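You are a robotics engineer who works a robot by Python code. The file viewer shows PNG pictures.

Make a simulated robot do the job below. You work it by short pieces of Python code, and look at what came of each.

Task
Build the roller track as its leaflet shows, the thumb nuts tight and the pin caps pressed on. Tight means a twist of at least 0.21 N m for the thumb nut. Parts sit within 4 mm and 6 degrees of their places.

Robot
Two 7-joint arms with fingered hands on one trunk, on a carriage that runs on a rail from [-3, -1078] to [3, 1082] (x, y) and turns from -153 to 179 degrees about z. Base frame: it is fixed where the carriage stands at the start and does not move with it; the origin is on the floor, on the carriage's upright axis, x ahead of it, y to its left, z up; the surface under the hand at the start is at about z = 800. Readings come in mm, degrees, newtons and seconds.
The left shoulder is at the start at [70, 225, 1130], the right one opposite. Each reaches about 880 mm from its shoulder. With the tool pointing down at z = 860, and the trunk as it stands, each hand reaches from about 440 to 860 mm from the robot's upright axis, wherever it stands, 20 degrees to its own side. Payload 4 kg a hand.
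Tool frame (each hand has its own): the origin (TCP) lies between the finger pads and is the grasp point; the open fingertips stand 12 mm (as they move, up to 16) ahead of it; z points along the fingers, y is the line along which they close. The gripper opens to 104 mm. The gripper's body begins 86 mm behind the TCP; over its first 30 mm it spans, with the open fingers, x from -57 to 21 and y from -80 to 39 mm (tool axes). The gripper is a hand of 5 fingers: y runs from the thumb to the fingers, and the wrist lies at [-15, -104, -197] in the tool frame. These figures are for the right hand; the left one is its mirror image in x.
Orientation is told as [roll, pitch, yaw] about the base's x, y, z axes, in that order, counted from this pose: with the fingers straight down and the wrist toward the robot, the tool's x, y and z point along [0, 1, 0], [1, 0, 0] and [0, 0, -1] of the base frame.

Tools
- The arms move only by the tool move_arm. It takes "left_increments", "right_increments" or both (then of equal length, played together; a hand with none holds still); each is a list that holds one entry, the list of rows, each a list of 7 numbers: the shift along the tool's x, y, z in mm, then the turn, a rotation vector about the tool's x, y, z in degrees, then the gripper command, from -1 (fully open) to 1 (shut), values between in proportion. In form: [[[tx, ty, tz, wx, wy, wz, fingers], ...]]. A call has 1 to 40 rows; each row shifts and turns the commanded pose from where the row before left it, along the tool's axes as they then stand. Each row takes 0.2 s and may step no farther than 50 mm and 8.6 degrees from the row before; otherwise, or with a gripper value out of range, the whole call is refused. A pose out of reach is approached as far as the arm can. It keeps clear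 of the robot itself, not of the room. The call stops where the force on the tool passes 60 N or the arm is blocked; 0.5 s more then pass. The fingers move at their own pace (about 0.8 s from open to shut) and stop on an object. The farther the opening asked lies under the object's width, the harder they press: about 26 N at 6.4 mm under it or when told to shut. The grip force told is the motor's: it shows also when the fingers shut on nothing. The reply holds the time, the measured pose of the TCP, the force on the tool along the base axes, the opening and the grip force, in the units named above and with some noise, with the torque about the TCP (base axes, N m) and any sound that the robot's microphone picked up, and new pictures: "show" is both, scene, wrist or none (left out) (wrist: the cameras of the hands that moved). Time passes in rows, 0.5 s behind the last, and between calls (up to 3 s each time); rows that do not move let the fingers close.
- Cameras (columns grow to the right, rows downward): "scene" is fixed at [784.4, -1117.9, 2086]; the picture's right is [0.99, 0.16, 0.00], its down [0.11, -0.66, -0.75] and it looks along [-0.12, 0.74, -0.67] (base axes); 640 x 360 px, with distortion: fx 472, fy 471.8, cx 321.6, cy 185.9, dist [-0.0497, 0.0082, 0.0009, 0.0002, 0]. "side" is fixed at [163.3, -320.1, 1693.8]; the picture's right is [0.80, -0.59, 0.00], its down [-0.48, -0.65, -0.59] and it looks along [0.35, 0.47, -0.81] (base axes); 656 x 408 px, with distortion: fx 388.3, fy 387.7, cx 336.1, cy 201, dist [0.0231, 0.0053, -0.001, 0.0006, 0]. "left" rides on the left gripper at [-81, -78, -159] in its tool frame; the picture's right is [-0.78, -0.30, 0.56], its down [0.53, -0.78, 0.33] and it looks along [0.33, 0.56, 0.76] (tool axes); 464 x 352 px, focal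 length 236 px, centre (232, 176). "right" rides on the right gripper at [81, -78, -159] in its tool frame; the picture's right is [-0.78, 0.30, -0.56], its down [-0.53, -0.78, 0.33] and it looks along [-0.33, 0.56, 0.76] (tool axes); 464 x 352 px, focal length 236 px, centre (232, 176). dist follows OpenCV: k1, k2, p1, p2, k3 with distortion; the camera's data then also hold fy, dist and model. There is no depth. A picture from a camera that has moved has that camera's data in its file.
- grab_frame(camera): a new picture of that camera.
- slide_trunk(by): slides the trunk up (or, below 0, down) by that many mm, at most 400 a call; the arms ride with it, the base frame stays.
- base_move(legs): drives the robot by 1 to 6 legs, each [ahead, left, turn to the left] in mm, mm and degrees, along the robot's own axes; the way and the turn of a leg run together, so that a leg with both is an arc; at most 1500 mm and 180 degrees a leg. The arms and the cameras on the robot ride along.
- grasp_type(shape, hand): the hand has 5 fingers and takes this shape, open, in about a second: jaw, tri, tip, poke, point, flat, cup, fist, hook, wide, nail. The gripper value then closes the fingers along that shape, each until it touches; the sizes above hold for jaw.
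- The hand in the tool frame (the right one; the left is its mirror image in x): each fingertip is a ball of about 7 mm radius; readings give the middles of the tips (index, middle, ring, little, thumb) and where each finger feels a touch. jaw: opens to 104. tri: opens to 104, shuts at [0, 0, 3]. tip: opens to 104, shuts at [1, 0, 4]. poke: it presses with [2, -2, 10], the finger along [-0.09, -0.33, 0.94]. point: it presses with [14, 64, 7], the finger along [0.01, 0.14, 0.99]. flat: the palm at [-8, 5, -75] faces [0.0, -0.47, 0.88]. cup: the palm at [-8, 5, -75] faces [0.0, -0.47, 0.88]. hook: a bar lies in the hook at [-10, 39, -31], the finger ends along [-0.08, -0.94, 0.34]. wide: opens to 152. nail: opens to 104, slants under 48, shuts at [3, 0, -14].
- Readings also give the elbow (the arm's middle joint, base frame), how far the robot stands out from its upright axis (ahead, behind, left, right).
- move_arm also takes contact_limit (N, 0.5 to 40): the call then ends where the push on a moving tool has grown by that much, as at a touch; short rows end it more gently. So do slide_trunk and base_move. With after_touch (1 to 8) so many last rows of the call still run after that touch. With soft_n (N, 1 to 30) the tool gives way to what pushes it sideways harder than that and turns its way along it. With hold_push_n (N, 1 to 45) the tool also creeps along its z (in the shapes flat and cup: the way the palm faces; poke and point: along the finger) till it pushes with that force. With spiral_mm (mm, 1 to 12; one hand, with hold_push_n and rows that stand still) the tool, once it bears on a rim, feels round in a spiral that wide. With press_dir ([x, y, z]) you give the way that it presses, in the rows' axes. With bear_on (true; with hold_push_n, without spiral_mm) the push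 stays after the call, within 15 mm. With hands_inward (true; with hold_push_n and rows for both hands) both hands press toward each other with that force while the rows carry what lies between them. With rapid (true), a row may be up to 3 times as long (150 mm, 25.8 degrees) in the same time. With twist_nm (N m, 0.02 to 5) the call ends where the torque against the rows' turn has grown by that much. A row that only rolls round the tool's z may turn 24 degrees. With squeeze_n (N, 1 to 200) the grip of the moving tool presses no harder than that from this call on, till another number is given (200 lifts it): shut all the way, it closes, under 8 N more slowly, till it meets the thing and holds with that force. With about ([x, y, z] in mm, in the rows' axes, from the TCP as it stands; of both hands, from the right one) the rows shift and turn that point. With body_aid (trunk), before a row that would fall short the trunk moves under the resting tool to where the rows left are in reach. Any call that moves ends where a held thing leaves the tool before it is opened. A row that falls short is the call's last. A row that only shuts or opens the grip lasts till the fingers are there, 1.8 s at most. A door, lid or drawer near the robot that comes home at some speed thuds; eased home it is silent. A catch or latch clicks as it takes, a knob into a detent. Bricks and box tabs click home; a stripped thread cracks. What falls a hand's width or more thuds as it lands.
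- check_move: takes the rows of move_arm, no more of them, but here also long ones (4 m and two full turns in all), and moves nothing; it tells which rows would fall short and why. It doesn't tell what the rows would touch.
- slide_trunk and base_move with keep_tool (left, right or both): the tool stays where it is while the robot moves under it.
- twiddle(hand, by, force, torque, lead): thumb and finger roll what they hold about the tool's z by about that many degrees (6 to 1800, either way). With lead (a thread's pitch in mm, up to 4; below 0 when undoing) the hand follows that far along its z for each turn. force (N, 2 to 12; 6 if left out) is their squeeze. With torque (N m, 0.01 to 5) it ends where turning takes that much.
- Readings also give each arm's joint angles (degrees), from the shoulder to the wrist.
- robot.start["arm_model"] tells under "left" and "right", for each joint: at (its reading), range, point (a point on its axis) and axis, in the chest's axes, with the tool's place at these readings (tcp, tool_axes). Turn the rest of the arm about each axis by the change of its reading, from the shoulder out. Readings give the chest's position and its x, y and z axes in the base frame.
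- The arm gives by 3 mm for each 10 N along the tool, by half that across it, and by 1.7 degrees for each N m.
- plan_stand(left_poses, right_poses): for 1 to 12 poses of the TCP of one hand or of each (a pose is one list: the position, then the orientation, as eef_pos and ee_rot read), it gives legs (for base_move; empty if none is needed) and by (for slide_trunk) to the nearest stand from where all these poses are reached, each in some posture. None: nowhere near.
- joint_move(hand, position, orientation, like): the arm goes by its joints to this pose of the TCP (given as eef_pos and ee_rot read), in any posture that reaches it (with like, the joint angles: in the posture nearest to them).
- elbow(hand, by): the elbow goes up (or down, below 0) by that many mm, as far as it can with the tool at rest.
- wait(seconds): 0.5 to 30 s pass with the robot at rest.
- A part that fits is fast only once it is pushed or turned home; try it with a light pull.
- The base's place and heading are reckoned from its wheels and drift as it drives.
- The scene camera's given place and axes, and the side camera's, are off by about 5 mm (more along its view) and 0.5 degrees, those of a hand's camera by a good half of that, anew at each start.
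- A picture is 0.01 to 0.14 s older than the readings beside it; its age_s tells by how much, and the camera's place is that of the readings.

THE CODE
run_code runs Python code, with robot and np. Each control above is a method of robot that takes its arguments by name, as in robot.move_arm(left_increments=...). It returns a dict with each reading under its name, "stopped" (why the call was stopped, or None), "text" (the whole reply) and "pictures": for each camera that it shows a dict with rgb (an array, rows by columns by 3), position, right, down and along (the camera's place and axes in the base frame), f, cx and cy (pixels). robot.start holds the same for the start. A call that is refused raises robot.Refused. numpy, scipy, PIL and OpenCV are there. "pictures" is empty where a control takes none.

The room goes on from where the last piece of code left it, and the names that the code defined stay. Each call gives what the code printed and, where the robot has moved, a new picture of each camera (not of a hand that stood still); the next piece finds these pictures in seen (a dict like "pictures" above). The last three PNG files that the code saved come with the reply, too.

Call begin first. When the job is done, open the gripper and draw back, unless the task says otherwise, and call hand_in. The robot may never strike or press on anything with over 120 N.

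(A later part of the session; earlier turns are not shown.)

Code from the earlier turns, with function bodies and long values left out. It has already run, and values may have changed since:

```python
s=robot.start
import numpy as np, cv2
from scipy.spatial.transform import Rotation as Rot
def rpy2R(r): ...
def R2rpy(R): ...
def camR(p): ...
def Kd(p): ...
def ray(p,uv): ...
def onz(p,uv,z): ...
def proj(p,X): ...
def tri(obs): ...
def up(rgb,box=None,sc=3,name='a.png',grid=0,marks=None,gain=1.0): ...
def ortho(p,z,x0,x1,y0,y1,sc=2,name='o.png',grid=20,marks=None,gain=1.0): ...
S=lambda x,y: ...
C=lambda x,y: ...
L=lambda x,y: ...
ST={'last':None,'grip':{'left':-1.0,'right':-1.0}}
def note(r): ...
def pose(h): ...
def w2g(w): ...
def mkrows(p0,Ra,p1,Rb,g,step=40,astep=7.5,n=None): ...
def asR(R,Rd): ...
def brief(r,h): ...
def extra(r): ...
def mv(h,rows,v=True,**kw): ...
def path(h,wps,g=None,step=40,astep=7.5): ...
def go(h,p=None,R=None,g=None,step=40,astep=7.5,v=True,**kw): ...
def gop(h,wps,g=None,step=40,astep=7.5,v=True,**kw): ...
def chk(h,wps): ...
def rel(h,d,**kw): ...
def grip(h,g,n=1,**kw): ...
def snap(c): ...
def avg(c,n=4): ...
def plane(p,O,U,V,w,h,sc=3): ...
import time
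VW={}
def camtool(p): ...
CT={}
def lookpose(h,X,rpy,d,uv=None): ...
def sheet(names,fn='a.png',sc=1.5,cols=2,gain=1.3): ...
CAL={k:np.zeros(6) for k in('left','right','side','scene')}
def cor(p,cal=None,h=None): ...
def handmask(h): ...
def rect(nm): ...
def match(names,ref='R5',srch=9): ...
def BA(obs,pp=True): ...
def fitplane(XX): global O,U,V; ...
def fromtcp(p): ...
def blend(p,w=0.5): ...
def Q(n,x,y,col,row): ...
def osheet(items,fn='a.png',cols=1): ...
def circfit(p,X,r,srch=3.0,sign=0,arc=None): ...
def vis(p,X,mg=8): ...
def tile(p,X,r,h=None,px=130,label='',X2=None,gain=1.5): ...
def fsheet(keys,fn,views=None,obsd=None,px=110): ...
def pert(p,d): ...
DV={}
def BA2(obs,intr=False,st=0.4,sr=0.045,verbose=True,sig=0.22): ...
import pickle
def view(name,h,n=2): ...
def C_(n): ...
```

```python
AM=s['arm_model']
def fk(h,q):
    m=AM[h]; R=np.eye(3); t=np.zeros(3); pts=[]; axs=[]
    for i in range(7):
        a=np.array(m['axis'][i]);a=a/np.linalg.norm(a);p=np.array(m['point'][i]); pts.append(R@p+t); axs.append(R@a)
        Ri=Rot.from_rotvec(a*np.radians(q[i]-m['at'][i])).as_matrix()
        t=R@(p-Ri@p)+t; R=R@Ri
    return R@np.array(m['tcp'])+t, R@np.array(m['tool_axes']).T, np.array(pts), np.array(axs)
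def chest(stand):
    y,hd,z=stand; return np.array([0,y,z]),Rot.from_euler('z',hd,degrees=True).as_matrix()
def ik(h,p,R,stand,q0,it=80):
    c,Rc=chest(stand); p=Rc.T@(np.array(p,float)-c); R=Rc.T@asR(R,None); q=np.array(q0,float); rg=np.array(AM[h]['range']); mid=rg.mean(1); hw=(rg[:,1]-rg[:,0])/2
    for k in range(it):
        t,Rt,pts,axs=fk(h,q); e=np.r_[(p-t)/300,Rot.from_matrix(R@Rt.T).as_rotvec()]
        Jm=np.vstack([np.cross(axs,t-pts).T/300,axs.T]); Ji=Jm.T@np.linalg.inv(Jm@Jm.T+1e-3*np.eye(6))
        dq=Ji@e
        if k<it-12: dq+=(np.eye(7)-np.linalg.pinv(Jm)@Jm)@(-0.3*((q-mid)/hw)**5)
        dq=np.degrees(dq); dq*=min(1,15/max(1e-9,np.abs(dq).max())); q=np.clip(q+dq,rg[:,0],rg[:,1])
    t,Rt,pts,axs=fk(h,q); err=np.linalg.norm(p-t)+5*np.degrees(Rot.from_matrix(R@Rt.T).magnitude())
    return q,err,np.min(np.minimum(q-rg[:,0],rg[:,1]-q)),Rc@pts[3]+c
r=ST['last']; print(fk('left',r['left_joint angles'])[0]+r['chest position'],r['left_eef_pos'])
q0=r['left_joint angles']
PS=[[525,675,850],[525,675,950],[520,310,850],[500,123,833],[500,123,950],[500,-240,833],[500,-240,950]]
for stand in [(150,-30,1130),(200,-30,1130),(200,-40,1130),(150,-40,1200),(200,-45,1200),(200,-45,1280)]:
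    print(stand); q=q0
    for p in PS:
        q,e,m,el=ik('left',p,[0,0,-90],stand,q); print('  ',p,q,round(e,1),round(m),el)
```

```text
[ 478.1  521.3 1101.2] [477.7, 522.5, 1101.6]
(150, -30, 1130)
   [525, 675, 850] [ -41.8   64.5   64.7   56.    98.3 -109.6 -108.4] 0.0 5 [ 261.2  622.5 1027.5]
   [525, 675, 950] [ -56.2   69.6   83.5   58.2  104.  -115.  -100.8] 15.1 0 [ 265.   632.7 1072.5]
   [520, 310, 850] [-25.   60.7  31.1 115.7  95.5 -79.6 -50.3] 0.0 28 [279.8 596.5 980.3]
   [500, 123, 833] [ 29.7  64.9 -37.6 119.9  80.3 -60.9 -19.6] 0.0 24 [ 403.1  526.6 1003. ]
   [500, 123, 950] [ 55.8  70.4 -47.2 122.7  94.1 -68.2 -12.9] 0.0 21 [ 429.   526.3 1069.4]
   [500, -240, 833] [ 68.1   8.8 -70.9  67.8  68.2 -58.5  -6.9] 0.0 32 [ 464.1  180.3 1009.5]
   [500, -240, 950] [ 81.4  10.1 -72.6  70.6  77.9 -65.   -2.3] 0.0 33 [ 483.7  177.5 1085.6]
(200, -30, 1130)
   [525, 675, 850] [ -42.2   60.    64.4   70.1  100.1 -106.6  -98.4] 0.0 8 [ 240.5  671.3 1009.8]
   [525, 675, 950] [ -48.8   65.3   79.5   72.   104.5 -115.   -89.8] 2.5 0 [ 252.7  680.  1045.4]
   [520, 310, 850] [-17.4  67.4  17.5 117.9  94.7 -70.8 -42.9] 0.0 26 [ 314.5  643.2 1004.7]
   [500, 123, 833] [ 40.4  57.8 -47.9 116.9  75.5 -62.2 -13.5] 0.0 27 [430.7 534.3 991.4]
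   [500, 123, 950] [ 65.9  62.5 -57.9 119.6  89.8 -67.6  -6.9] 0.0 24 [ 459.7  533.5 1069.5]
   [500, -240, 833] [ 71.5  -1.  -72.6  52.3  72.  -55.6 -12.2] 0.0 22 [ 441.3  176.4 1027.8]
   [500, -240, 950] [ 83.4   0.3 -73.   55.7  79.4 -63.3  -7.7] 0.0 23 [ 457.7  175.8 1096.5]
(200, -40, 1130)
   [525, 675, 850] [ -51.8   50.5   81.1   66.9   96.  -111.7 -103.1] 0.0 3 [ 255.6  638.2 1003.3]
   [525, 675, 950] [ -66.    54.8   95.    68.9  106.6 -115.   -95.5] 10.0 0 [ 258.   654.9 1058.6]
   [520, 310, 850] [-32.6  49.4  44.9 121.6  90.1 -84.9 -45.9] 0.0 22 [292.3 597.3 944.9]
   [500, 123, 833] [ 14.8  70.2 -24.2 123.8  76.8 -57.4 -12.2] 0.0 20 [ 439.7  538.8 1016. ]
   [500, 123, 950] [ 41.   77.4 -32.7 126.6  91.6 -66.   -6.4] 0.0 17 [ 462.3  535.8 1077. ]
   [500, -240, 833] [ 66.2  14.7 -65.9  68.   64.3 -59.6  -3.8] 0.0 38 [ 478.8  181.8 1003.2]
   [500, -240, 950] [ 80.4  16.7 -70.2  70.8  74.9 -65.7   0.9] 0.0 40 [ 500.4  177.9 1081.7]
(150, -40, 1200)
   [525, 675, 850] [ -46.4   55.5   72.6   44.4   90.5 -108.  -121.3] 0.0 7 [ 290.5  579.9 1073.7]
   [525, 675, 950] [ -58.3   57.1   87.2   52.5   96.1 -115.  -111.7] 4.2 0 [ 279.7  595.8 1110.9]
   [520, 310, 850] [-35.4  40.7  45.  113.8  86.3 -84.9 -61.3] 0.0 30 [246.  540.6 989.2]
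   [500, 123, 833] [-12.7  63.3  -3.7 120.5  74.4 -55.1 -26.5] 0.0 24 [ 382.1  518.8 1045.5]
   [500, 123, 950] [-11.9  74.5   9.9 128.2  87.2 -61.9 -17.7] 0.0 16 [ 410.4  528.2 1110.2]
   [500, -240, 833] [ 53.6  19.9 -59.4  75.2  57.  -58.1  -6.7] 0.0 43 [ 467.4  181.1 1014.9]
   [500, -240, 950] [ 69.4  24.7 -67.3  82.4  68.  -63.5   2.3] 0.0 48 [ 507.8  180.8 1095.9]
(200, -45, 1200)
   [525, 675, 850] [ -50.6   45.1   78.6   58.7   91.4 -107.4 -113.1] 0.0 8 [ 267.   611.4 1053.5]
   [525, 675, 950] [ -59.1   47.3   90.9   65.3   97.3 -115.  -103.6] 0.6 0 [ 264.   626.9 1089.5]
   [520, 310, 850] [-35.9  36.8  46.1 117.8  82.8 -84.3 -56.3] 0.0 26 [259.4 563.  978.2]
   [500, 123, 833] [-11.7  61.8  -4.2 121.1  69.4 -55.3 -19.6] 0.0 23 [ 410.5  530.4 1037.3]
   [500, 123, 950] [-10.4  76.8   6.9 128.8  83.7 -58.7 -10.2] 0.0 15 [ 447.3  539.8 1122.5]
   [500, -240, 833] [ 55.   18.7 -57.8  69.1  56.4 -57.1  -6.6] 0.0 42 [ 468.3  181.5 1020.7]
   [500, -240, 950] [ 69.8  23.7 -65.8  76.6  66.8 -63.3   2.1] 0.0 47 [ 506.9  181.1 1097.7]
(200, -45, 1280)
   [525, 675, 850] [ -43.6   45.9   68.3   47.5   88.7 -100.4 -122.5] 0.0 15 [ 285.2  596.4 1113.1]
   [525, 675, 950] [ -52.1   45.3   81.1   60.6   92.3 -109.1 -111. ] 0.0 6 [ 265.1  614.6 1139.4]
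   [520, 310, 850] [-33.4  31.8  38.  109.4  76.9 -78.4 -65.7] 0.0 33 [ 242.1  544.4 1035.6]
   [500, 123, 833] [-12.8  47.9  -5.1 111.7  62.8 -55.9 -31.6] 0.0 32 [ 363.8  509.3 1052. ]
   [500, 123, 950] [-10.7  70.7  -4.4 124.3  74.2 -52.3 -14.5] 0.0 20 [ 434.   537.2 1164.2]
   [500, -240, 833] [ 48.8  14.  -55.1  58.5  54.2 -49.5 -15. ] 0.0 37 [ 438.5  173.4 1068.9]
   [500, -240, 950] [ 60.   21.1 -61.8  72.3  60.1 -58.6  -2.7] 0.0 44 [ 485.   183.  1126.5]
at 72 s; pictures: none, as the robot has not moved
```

```python
res=[]
for y in (180,220,260,300):
  for hd in (-20,-30,-40,-50):
    for z in (1130,1200,1270):
        ms=[]
        for p,qq in (([525,675,930],[-45,60,75,60,98,-108,-100]),([525,675,850],[-45,60,75,60,98,-108,-100]),([500,-242,833],[60,15,-65,65,64,-58,-7]),([520,310,930],[-25,60,31,115,95,-80,-50])):
            q,e,m,el=ik('left',p,[0,0,-90],(y,hd,z),qq,40); ms.append(round(m) if e<1 else -round(e))
        res.append((min(ms),y,hd,z,ms))
for a in sorted(res,reverse=True)[:12]: print(a)
```

```text
(13, 180, -30, 1270, [13, 20, 18, 31])
(12, 260, -40, 1270, [12, 19, 13, 24])
(10, 300, -50, 1270, [10, 17, 24, 21])
(10, 220, -40, 1270, [10, 17, 27, 25])
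(9, 220, -30, 1200, [9, 16, 13, 25])
(8, 260, -50, 1270, [8, 15, 35, 22])
(8, 180, -20, 1130, [8, 16, 8, 30])
(8, 180, -40, 1270, [8, 15, 35, 27])
(6, 260, -40, 1200, [6, 13, 22, 20])
(6, 220, -50, 1270, [6, 13, 44, 24])
(6, 180, -30, 1200, [6, 14, 23, 26])
(5, 300, -50, 1200, [5, 11, 31, 16])
at 72 s; pictures: none, as the robot has not moved
```

```python
r=gop('right',[([650,-100,1060],[0,0,0]),([480,-400,1050],[0,0,0])])
r=note(robot.slide_trunk(by=150)); print(r['chest position'],extra(r))
r=note(robot.base_move(legs=[[0,200,0],[0,0,-35]])); print(r['text'])
```

```text
t=75.2 right pos=[480.2, -400.6, 1047.5] rot=[0.3, 0.1, 0.0] F=[0.3, 0.0, -0.3] T=[-0.03, 0.0, -0.02] w=96.2 gf=0.1 stop=None right joints allow a turn about the tool's z of: [330.0, -10.0]
[-1.0, 0.4, 1280.4] 
time_s: 81.0
left_eef_pos: [692.6, 358.1, 1250.3]
left_ee_rot: [0.3, 0.0, -35.0]
left_force: [-1.0, 0.5, 0.2]
left_ft_torque: [-0.01, 0.0, 0.02]
left_width: 0.0
left_grasp_force: 0.1
left_shape: fist
left_fingertips: [[-6.1, -5.7, -57.3], [8.7, -7.2, -57.5], [25.0, -10.6, -62.4], [36.5, -10.5, -66.5], [-19.6, 18.0, -20.5]]
left_joint angles: [40.5, 74.6, 2.5, 97.4, 75.2, -97.9, 6.3]
left_elbow: [435.4, 576.1, 1228.1]
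right_eef_pos: [166.3, -398.0, 1198.2]
right_ee_rot: [0.1, 0.1, -35.1]
right_force: [0.2, -0.1, -0.1]
right_ft_torque: [0.02, -0.02, -0.01]
right_width: 96.2
right_grasp_force: 0.2
right_shape: fist
right_fingertips: [[6.2, -4.9, -58.2], [-9.8, -7.2, -57.2], [-25.2, -9.4, -61.7], [-36.6, -8.4, -67.7], [19.3, 18.4, -18.7]]
right_joint angles: [133.0, 85.8, -113.6, 117.1, -97.7, 74.1, -147.6]
right_elbow: [-235.5, -316.0, 1304.4]
trunk travel left (down, up): [-776.0, 164.0]
robot x, y, heading: [-0.1, 205.7, -35.0]
stands out: [963.0, 731.0, 972.0, 1305.0]
chest position: [0.8, 205.8, 1281.4]
chest axes: [[0.8187, -0.5742, -0.0001], [0.5742, 0.8187, -0.0005], [0.0003, 0.0004, 1.0]]
at 81 s; pictures: scene, right, left, side
```

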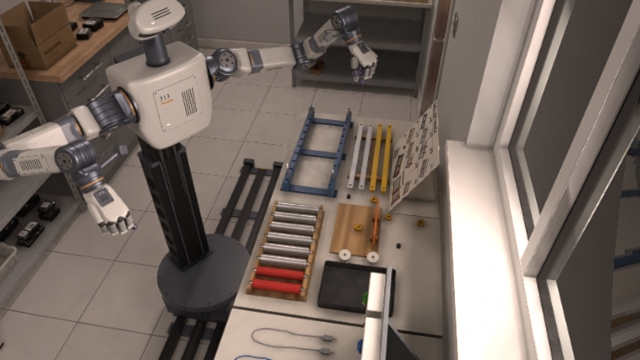

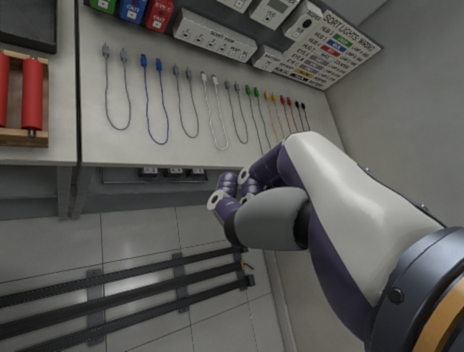

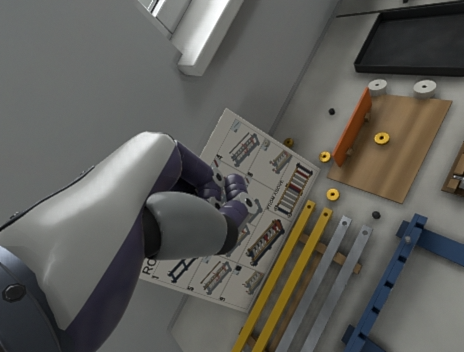

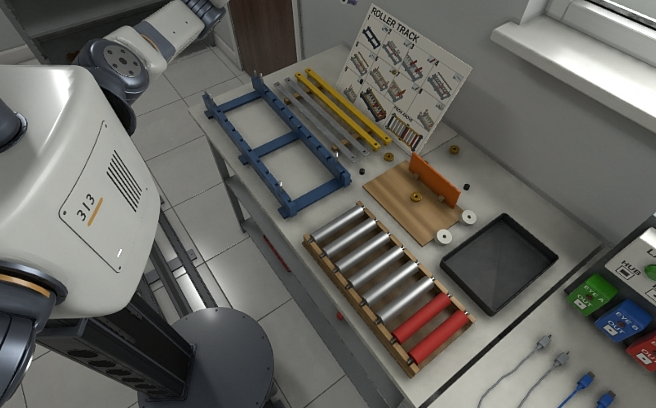

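```python
r=note(robot.grasp_type(shape='jaw',hand='left'))
r=go('left',[520,450,1000],[0,0,-90],g=w2g(40)); print(r['left_joint angles'],r['left_fingertips'])
view('A1','left')
r=go('left',[525,675,960],[0,0,-90]); print(r['left_joint angles']); view('A2','left')
r=go('left',[560,320,960],[0,0,-90]); print(r['left_joint angles']); view('A3','left')
r=go('left',[500,123,930],[0,0,-90]); print(r['left_joint angles']); view('A4','left')
sheet(['A1','A2','A3','A4'])
fsheet(['sNm','sFm','sNp','sFp','g2m','y2m','n1','n2'],'b.png',views=['A1','A2','A3','A4'])
```

```text
t=84.2 left pos=[519.4, 452.2, 1001.3] rot=[0.2, 0.0, -89.8] F=[0.0, -0.6, -0.2] T=[-0.01, -0.01, 0.01] w=40.5 gf=0.1 stop=None left joints allow a turn about the tool's z of: [140.0, -130.0]
[-34.1, 46.1, 56.1, 110.0, 94.7, -97.4, -64.0] [[-5.2, 27.1, 4.8], [11.3, 26.7, 3.9], [28.5, 26.5, 0.4], [43.6, 29.1, -12.1], [0.1, -27.7, 2.7]]
t=86.4 left pos=[523.2, 675.0, 959.1] rot=[-0.5, -0.2, -90.2] F=[-0.6, 0.5, 0.1] T=[0.02, 0.01, -0.02] w=40.3 gf=0.0 stop=None left joints allow a turn about the tool's z of: [80.0, -180.0]
[-43.5, 52.7, 67.8, 68.0, 95.3, -106.6, -103.2]
t=89.4 left pos=[559.5, 318.7, 957.5] rot=[-0.1, 0.3, -90.3] F=[-0.7, 0.1, -0.4] T=[-0.01, -0.03, 0.01] w=40.3 gf=0.1 stop=None left joints allow a turn about the tool's z of: [150.0, -120.0]
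[-18.5, 56.5, 23.3, 109.3, 88.6, -77.7, -51.4]
t=91.7 left pos=[500.6, 122.3, 930.2] rot=[0.0, 0.0, -89.8] F=[-0.3, 0.8, -0.5] T=[-0.03, -0.02, -0.01] w=40.3 gf=0.1 stop=None left joints allow a turn about the tool's z of: [180.0, -120.0]
[10.9, 44.2, -16.0, 116.5, 63.0, -73.9, -23.7]
at 92 s; pictures: scene, left, side, a.png, b.png
```

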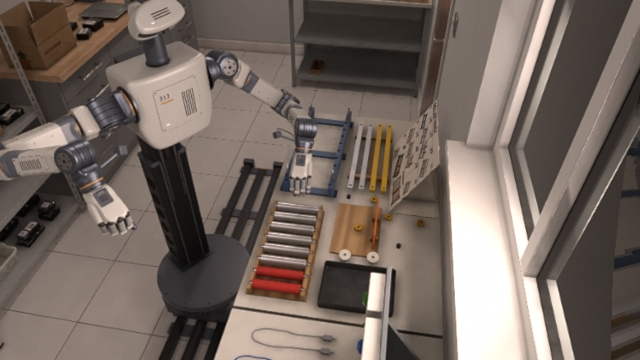

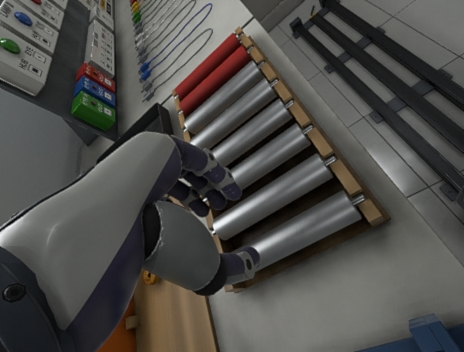

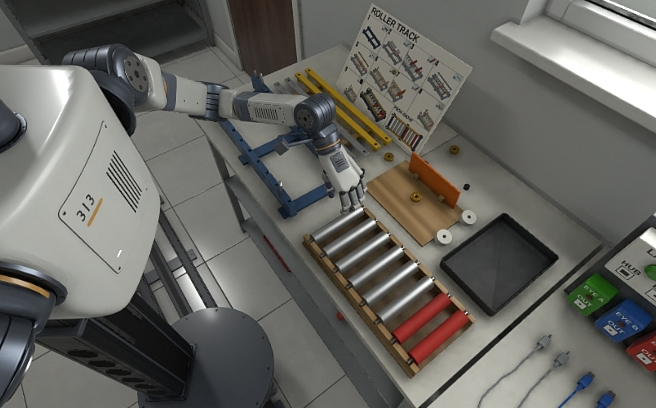

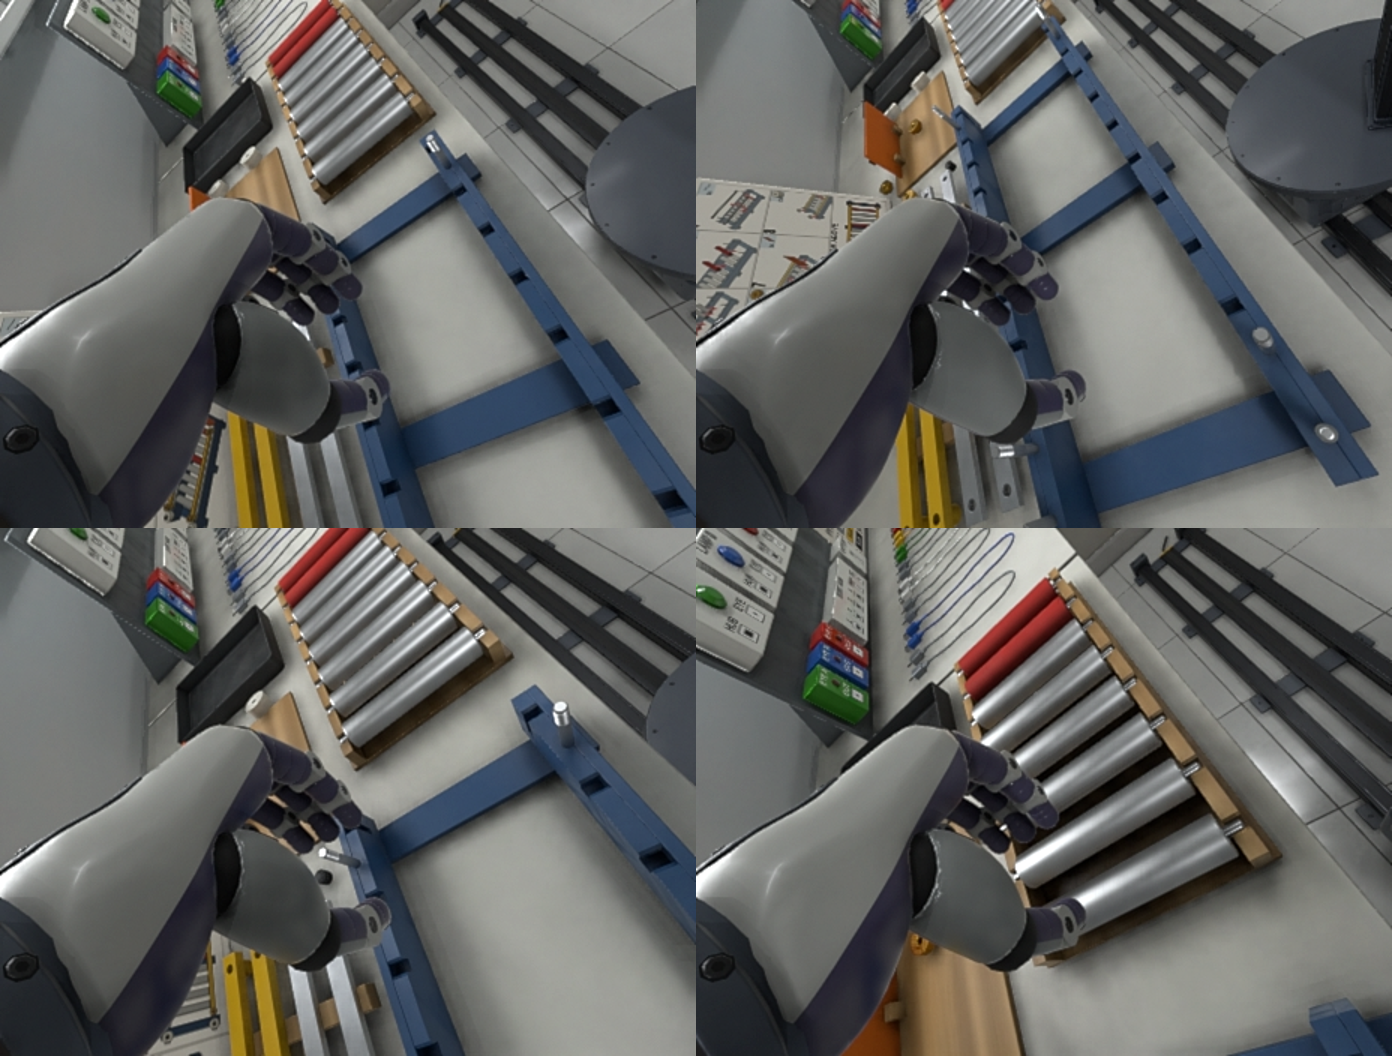

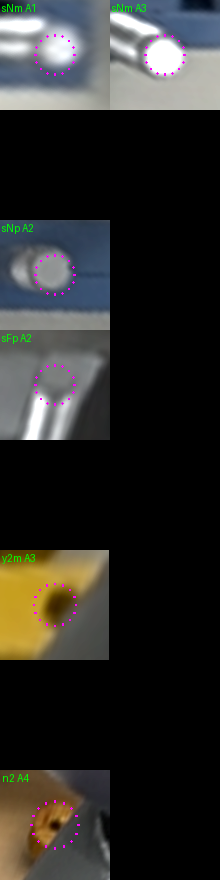

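```python
FR={'o':np.array([517.45,277.05]),'yaw':-1.14}
def fp(w,l,z=860):
    a=np.radians(FR['yaw']); return np.array([FR['o'][0]+w*np.cos(a)-l*np.sin(a),FR['o'][1]+w*np.sin(a)+l*np.cos(a),z])
SL={k:397-52*(k-1) for k in range(1,9)}
def fmarks():
    m=[]
    for sg in(-1,1):
        for l in SL.values():
            for dl in(-6,6):
                for w in(80,92): m.append(fp(sg*w,l+dl))
        for l in (-54,0,430,476,490): m+= [fp(sg*100,l),fp(sg*80,l)]
    return np.array(m)
for k,n in (('sNm','A1'),('sNm','A3'),('sNp','A2'),('sFp','A2')):
    X=fp(-90 if k[1]=='N' else 90,0 if k[2]=='m' else 430,908); print(k,n,X,circfit(C_(n),X,3.4)[0]-X)
osheet([ortho(C_(n),860,405,450,y0,y0+290,5,None,0,marks=fmarks(),gain=1.8) for n,y0 in(('A1',210),('A3',210),('A2',490))]+[ortho(C_(n),860,590,635,y0,y0+290,5,None,0,marks=fmarks(),gain=1.8) for n,y0 in(('A1',350),('A3',210),('A2',490))],'a.png')
```

```text
sNm A1 [427.5 278.8 908. ] [ 1.1 -0.6  0. ]
sNm A3 [427.5 278.8 908. ] [-0.5  0.2  0. ]
sNp A2 [436.  708.8 908. ] [0.2 0.9 0. ]
sFp A2 [616.  705.2 908. ] [-3.  -0.8  0. ]
at 92 s; pictures: a.png
```

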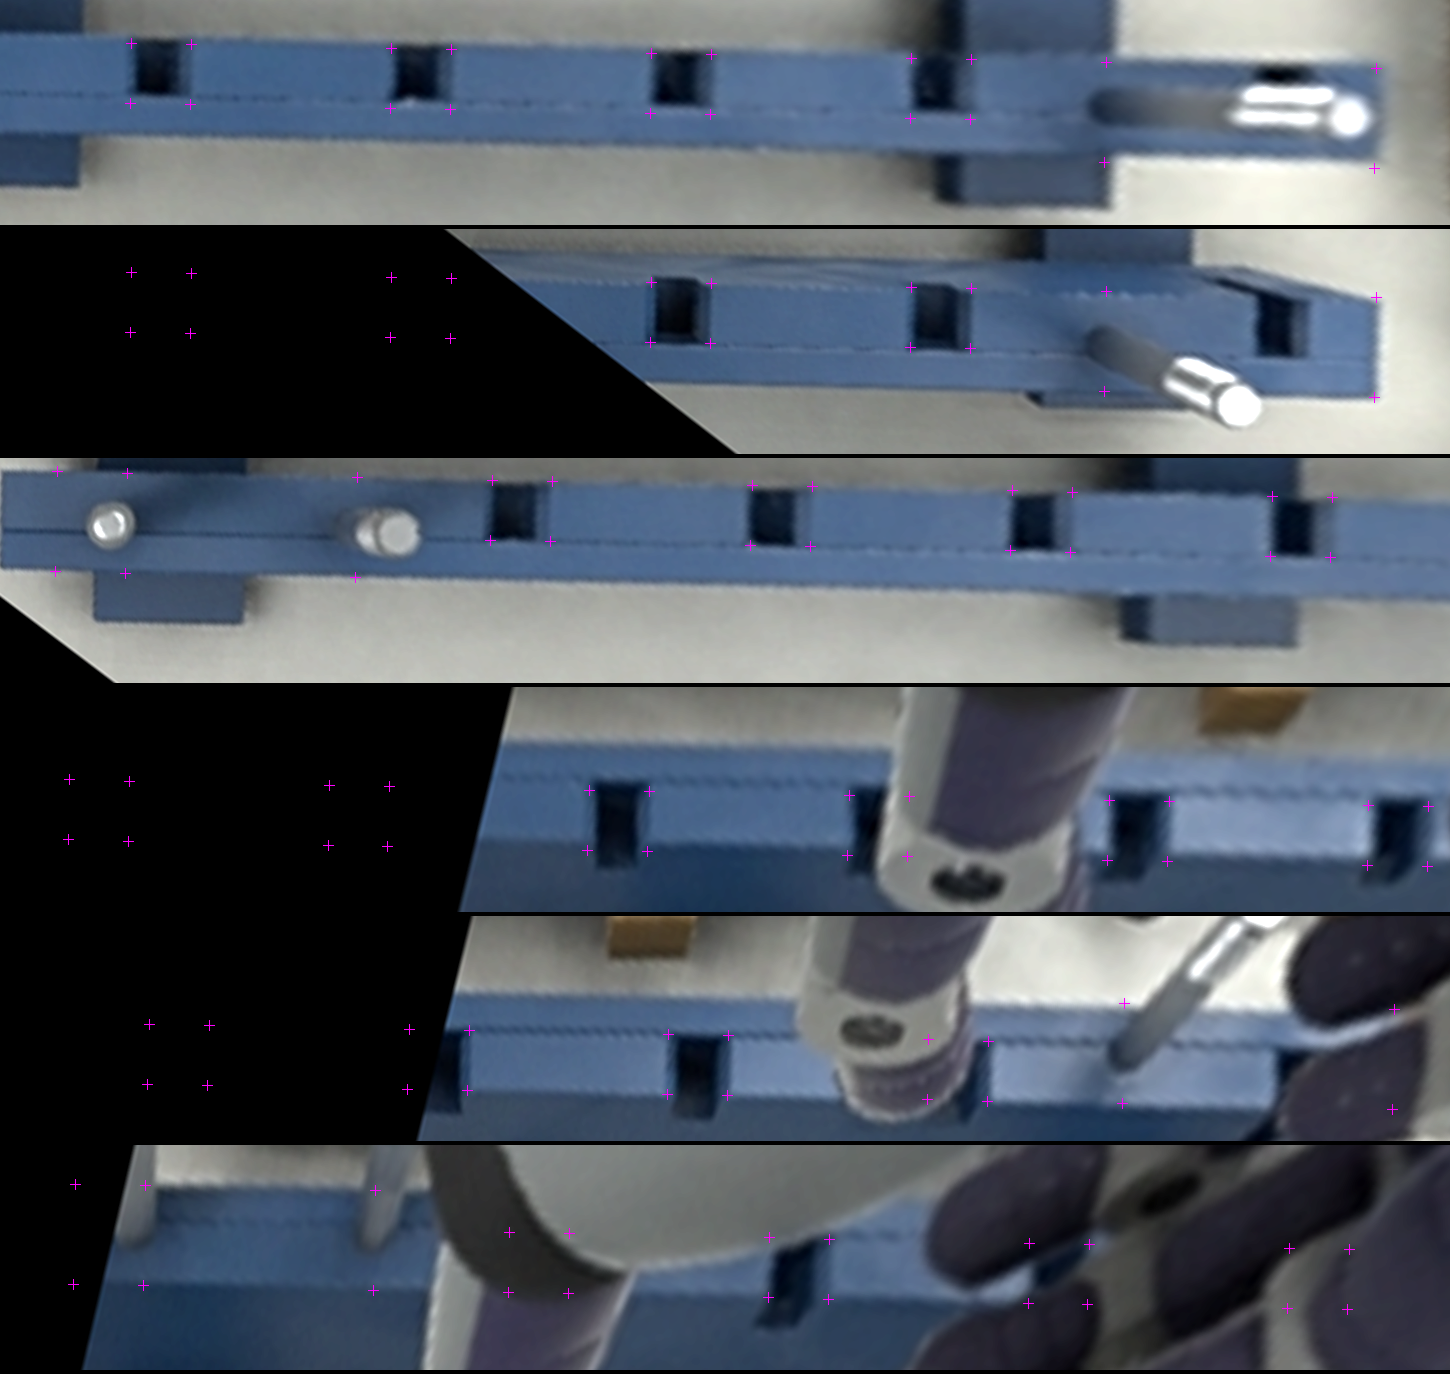

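```python
def campose(p,h):
    c0,M0=CT[h]; Rc=camR(p).T@M0; return np.array(p['position'])-Rc@c0, Rc
def meas(h,wait=True):
    r=note(robot.wait(seconds=0.5)) if wait else ST['last']
    pc,Rc=campose(snap(h),h); pr,Rr=pose(h)
    return (pc+pr)/2, Rot.from_matrix([Rc,Rr]).mean().as_matrix()
p0=snap('left'); g0=cv2.cvtColor(p0['rgb'],cv2.COLOR_RGB2GRAY).astype(np.float32)[60:260,270:400]
win=cv2.createHanningWindow(g0.shape[::-1],cv2.CV_32F)
for st in [[0,0,0,0,0,0],[1,0,0,0,0,0],[1,0,0,0,0,0],[-1,0,0,0,0,0],[-1,0,0,0,0,0],[0,0,0,0,0,0],[0,0,-20,0,0,0],[0,0,20,0,0,0],[0,0,0,0,0,.3],[0,0,0,0,0,-.3],[20,0,0,0,0,0],[-20,0,0,0,0,0],[0,0,0,0,0,0]]:
    r=mv('left',[st+[ST['grip']['left']]],v=False); a=r['left_eef_pos']+r['left_ee_rot']
    r=note(robot.wait(seconds=0.5)); p=snap('left'); pc,Rc=campose(p,'left')
    g=cv2.cvtColor(p['rgb'],cv2.COLOR_RGB2GRAY).astype(np.float32)[60:260,270:400]
    print(st,a,'|',r['left_eef_pos'],r['left_ee_rot'],'| cam',pc,np.round(R2rpy(Rc),2).tolist(),np.round(cv2.phaseCorrelate(g0.copy(),g,win)[0],2).tolist())
```

```text
[0, 0, 0, 0, 0, 0] [500.8, 122.1, 930.0, 0.0, 0.0, -89.8] | [500.8, 122.2, 930.0] [0.0, 0.0, -89.8] | cam [499.4 123.1 930.6] [0.06, 0.1, -89.82] [0.38, -0.02]
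[1, 0, 0, 0, 0, 0] [500.8, 122.2, 930.0, 0.0, 0.0, -89.8] | [500.8, 122.2, 930.0] [0.0, 0.0, -89.8] | cam [499.4 123.1 930.7] [0.06, 0.09, -89.82] [0.52, 0.02]
[1, 0, 0, 0, 0, 0] [502.6, 123.7, 930.8, -0.1, 0.0, -89.8] | [502.7, 123.7, 930.8] [0.0, 0.0, -89.8] | cam [502.2 123.  929.2] [0.08, 0.1, -89.69] [2.16, -1.07]
[-1, 0, 0, 0, 0, 0] [502.1, 123.1, 930.5, 0.0, 0.0, -89.8] | [501.9, 123.1, 930.4] [0.0, 0.0, -89.8] | cam [501.3 122.2 930.1] [0.08, 0.11, -89.85] [1.18, -0.86]
[-1, 0, 0, 0, 0, 0] [500.1, 122.9, 930.9, 0.0, 0.0, -89.8] | [500.1, 123.0, 930.9] [0.0, 0.0, -89.8] | cam [499.9 121.9 932.4] [-0.01, -0.05, -89.81] [0.55, 0.27]
[0, 0, 0, 0, 0, 0] [500.1, 123.0, 930.9, 0.0, 0.0, -89.8] | [500.2, 123.0, 930.9] [0.0, 0.0, -89.8] | cam [500.  122.  932.4] [-0.0, -0.04, -89.8] [0.56, 0.22]
[0, 0, -20, 0, 0, 0] [500.2, 122.3, 950.8, 0.0, 0.0, -89.8] | [500.3, 122.3, 950.6] [0.0, 0.0, -89.8] | cam [499.3 121.6 951.2] [0.11, 0.02, -89.73] [4.6, 6.86]
[0, 0, 20, 0, 0, 0] [499.7, 122.6, 930.3, -0.1, 0.0, -89.8] | [499.8, 122.8, 930.5] [0.0, 0.0, -89.8] | cam [499.5 122.2 932.1] [0.1, 0.1, -89.75] [0.9, 0.8]
[0, 0, 0, 0, 0, 0.3] [499.8, 122.8, 930.7, 0.1, 0.0, -90.1] | [499.8, 122.9, 930.6] [0.1, 0.0, -90.2] | cam [500.5 121.6 930.9] [0.09, 0.02, -90.26] [0.23, 0.31]
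[0, 0, 0, 0, 0, -0.3] [500.6, 123.0, 930.4, 0.0, 0.1, -89.8] | [500.6, 122.9, 930.5] [0.1, 0.0, -89.8] | cam [499.5 122.5 930.5] [0.11, 0.08, -89.74] [0.61, 0.2]
[20, 0, 0, 0, 0, 0] [520.7, 121.5, 931.7, 0.0, 0.0, -89.8] | [520.9, 121.4, 931.9] [0.1, 0.0, -89.8] | cam [520.6 122.4 931. ] [0.08, 0.02, -89.78] [18.05, -9.92]
[-20, 0, 0, 0, 0, 0] [499.2, 123.0, 932.3, 0.2, 0.0, -89.8] | [499.6, 123.0, 932.2] [0.1, 0.0, -89.8] | cam [500.7 123.3 931.6] [0.13, 0.02, -89.73] [0.7, 0.05]
[0, 0, 0, 0, 0, 0] [500.6, 124.5, 933.6, 0.1, 0.0, -89.8] | [500.5, 124.5, 933.6] [0.1, 0.0, -89.8] | cam [501.  123.2 931.4] [0.12, 0.02, -89.73] [0.96, 0.03]
at 105 s; pictures: scene, side
```

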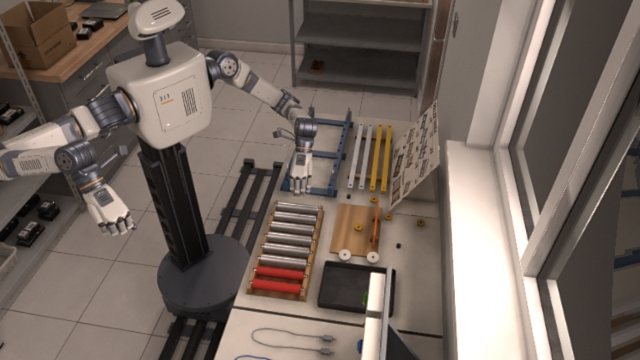

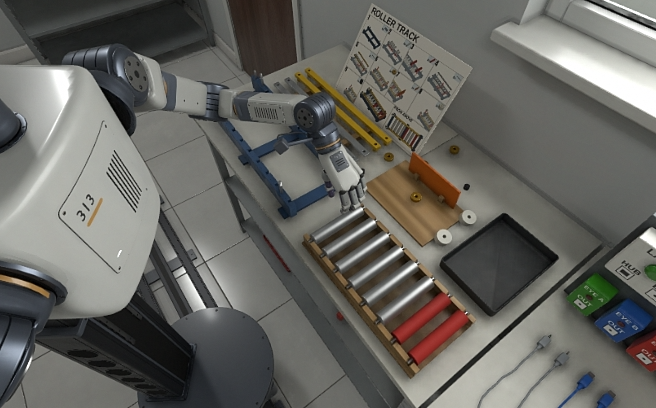

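```python
lib3=r'''
TR={}
def rawpose(h):
    r=ST['last']; return np.array(r[h+'_eef_pos'],float), rpy2R(r[h+'_ee_rot'])
def reset(h,cam=True):
    p,R=rawpose(h); TR[h]=dict(p=p,R=R,P=0.85**2,Q=0.07**2,lr=p.copy(),lc=None)
    if cam: camupd(h)
def kupd(h,p,R):
    t=TR[h]; e=p-t['p']
    if np.linalg.norm(e)>4.5: t['P']+=np.linalg.norm(e)**2/3
    k=t['P']/(t['P']+0.85**2); t['p']=t['p']+k*e; t['P']*=1-k
    k=t['Q']/(t['Q']+0.07**2); t['R']=Rot.from_rotvec(k*Rot.from_matrix(R@t['R'].T).as_rotvec()).as_matrix()@t['R']; t['Q']*=1-k
def camupd(h,pic=None):
    pic=pic or snap(h); pc,Rc=campose(pic,h); t=TR[h]
    if t['lc'] is None or np.linalg.norm(pc-t['lc'])>0.45: kupd(h,pc,Rc)
    t['lc']=pc; return pic
def pose(h): return TR[h]['p'].copy(),TR[h]['R'].copy()
def prop(h,rows):
    t=TR[h]; dist=0;ang=0
    for w in rows:
        t['p']=t['p']+t['R']@np.array(w[:3]); t['R']=t['R']@Rot.from_rotvec(w[3:6],degrees=True).as_matrix()
        dist+=np.linalg.norm(w[:3]);ang+=np.linalg.norm(w[3:6])
    t['P']+=(0.12**2 if dist>0 else 0)+min(1.0,0.008*dist+0.02*ang)**2; t['Q']+=0.02**2+min(.3,0.002*dist+0.01*ang+0.1*min(ang,1))**2
def mv(h,rows,v=True,cam=True,**kw):
    r=note(robot.move_arm(**{h+'_increments':[rows]},**kw)); ST['grip'][h]=rows[-1][6]
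    x=extra(r)
    if r['stopped'] or 'out of reach' in x or any(k in kw for k in('hold_push_n','soft_n','about','body_aid')): reset(h,cam)
    else:
        prop(h,rows); p,R=rawpose(h)
        if np.linalg.norm(p-TR[h]['lr'])>0.45: kupd(h,p,R)
        TR[h]['lr']=p
        if cam: camupd(h)
    if v:
        x=' | '.join(a for a in x.split(' | ') if 'joints allow a turn' not in a)
        print(brief(r,h),'est',TR[h]['p'],x)
    return r
def fine(h,p,R=None,n=3,dz=3.0,g=None,v=True,dirn=(0,0,1)):
    """come to p from above in n short steps, averaging the readings"""
    p=np.array(p,float); R=asR(R,pose(h)[1])
    for i in range(n,-1,-1):
        r=go(h,p+np.array(dirn)*dz*i,R,g=g,v=False)
        if r['stopped'] or 'out of reach' in r['text']: print('!!',r['stopped'],extra(r)); break
    if v: print('fine',h,'est',pose(h)[0],np.round(R2rpy(pose(h)[1]),2).tolist(),'F',r[h+'_force'],'w',r[h+'_width'])
    return r
def view(name,h,n=2):
    r=note(robot.wait(seconds=0.5)); p=avg(h,n); tp,R=pose(h)
    p['tcp']=tp;p['rot']=R2rpy(R);p['hand']=h;p['base']=r['robot x, y, heading']
    p['tips']=np.array(r[h+'_fingertips']); p['w']=r[h+'_width']
    VW[name]=fromtcp(p); DV.pop(name,None); return C_(name)
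def force(h,t=1.0):
    r=note(robot.wait(seconds=t)); return np.array(r[h+'_mean force'])
'''
open('lib3.py','w').write(lib3); exec(lib3)
reset('left'); reset('right')
def rackpos(k): return np.array([498.8+0.43*k,123.2-52.1*k,833.])
t0=time.time()
fine('left',rackpos(0)+[0,0,35],[0,0,-89.55],g=w2g(42))
print(time.time()-t0)
p=view('A5','left')
def rollerpts(c,yaw=0.45,pitch=0):
    Rr=Rot.from_euler('yz',[pitch,yaw],degrees=True).as_matrix(); th=np.linspace(0,2*np.pi,16,endpoint=False); P=[]
    for x,r in((-78,16),(78,16),(-90.5,4),(90.5,4)):
        P+=[[x,r*np.cos(t),r*np.sin(t)] for t in (th if r>5 else th[::4])]
    return np.array(P)@Rr.T+c
up(p,(200,100,464,352),5,'a.png',marks=proj(p,np.vstack([rollerpts(rackpos(k)) for k in(0,1,2)])),gain=1.3)
```

```text
fine left est [498.9 123.2 868. ] [0.0, 0.0, -89.66] F [0.3, 0.6, 0.3] w 41.9
5.017663478851318
at 108 s; pictures: scene, left, side, a.png
```

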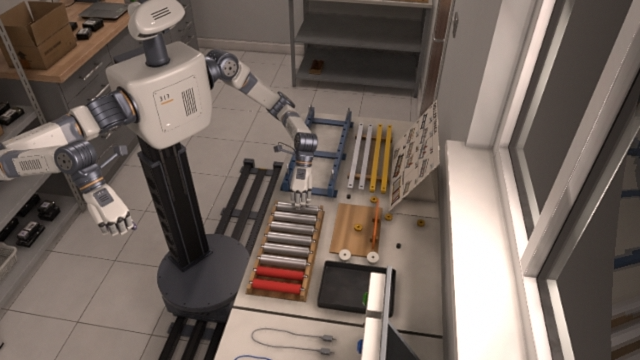

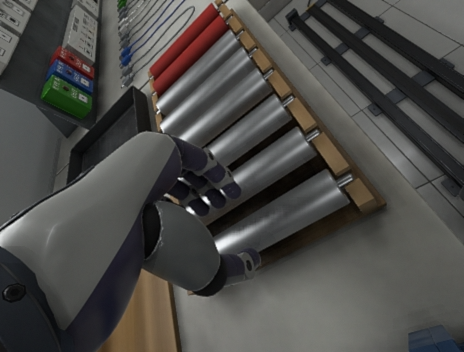

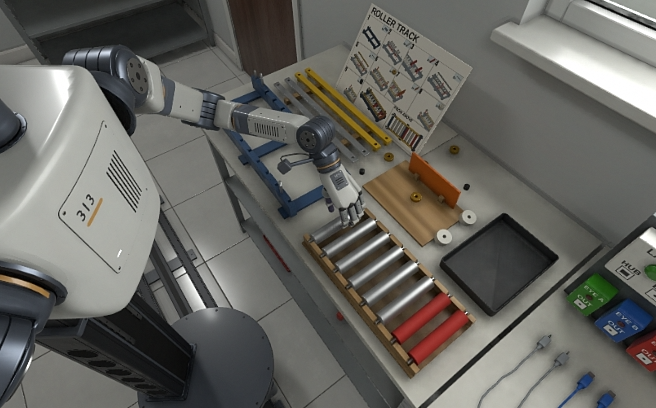

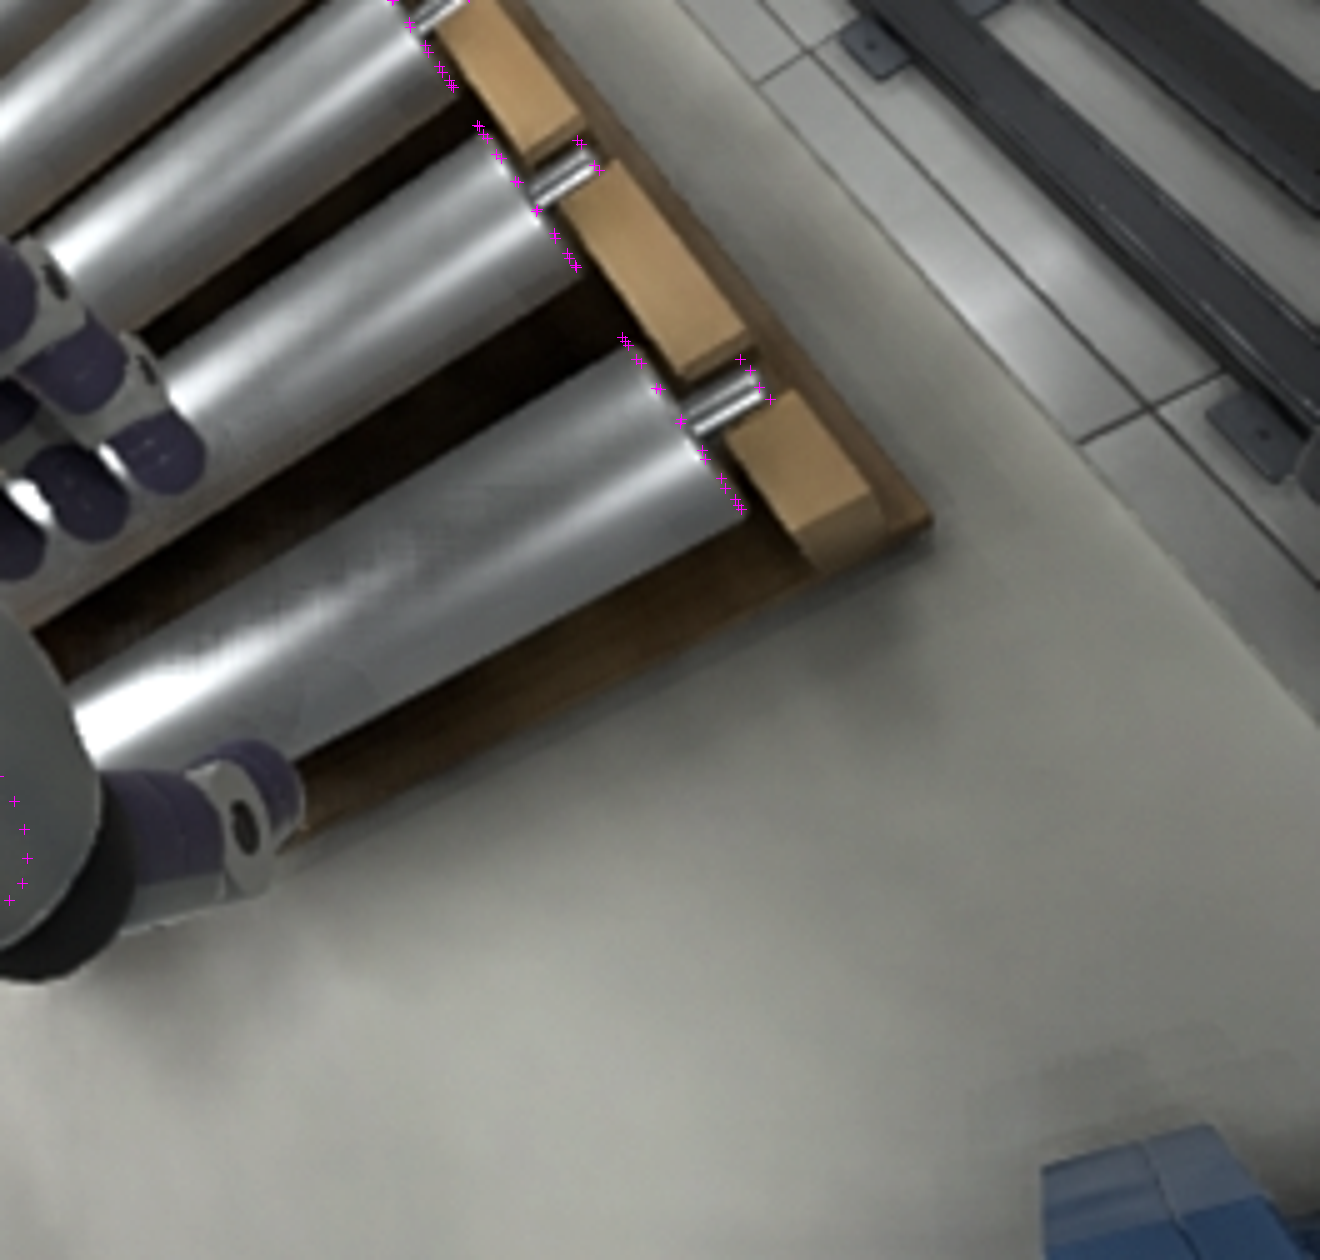

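```python
r=go('left',rackpos(0)+[0,0.5,35],None,g=w2g(38))
print(r['left_fingertips'])
r=go('left',rackpos(0)+[0,0.5,-1],None,step=5,contact_limit=5)
print(r['text'])
p=view('A6','left'); up(p,(180,80,464,352),4,'a.png',gain=1.3)
```

```text
t=109.0 left pos=[499.5, 123.7, 867.9] rot=[0.1, -0.1, -89.8] F=[-0.6, -0.6, -0.5] T=[-0.01, 0.0, 0.01] w=39.3 gf=0.0 stop=None est [499.  123.8 868. ] 
[[-6.5, 26.0, 3.6], [10.9, 25.9, 4.2], [27.6, 26.1, 0.1], [42.6, 27.8, -11.9], [0.3, -25.4, 1.9]]
t=111.2 left pos=[498.6, 124.8, 840.2] rot=[0.2, -0.5, -89.7] F=[-0.8, 2.6, 2.0] T=[-0.11, -0.05, -0.05] w=36.8 gf=0.0 stop=stopped in row 8 (left hand): the force on the tool changed by as much as was asked; the commanded pose now lies on the row's line, as far along as the tool got est [498.5 125.1 840.1] left_touch: [-, [10.7, 42.9, -1.2], -, -, -] | stopped in row 8 (left hand): the force on the tool changed by as much as was asked; the commanded pose now lies on the row's line, as far along as the tool got
time_s: 111.2
left_eef_pos: [498.6, 124.8, 840.2]
left_ee_rot: [0.2, -0.5, -89.7]
left_force: [-0.8, 2.6, 2.0]
left_ft_torque: [-0.11, -0.05, -0.05]
left_width: 36.8
left_grasp_force: 0.0
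left_shape: jaw
left_fingertips: [[-6.5, 26.0, 3.6], [11.0, 24.2, 4.3], [27.6, 26.1, 0.1], [42.6, 27.8, -11.9], [0.0, -27.4, 2.6]]
left_touch: [-, [10.7, 42.9, -1.2], -, -, -]
left_joint angles: [4.5, 39.9, -18.4, 107.1, 58.9, -63.5, -33.4]
left_elbow: [343.0, 499.8, 1016.9]
right_eef_pos: [164.1, -397.2, 1198.1]
right_ee_rot: [0.1, 0.0, -35.1]
right_force: [-0.1, -0.5, -0.2]
right_ft_torque: [0.02, -0.02, 0.01]
right_width: 96.2
right_grasp_force: 0.0
right_shape: fist
right_fingertips: [[6.2, -4.9, -58.2], [-9.8, -7.2, -57.2], [-25.2, -9.4, -61.7], [-36.6, -8.4, -67.7], [19.3, 18.4, -18.7]]
right_joint angles: [133.0, 85.8, -113.7, 117.2, -97.7, 74.1, -147.6]
right_elbow: [-235.6, -316.3, 1308.1]
left joints allow a turn about the tool's z of: [180.0, -120.0]
trunk travel left (down, up): [-776.0, 164.0]
robot x, y, heading: [-0.1, 205.7, -35.1]
stands out: [964.0, 732.0, 971.0, 1305.0]
chest position: [-0.2, 205.8, 1281.2]
chest axes: [[0.8185, -0.5746, 0.0007], [0.5746, 0.8185, -0.0003], [-0.0004, 0.0007, 1.0]]
stopped in row 8 (left hand): the force on the tool changed by as much as was asked; the commanded pose now lies on the row's line, as far along as the tool got
at 112 s; pictures: scene, left, side, a.png
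```

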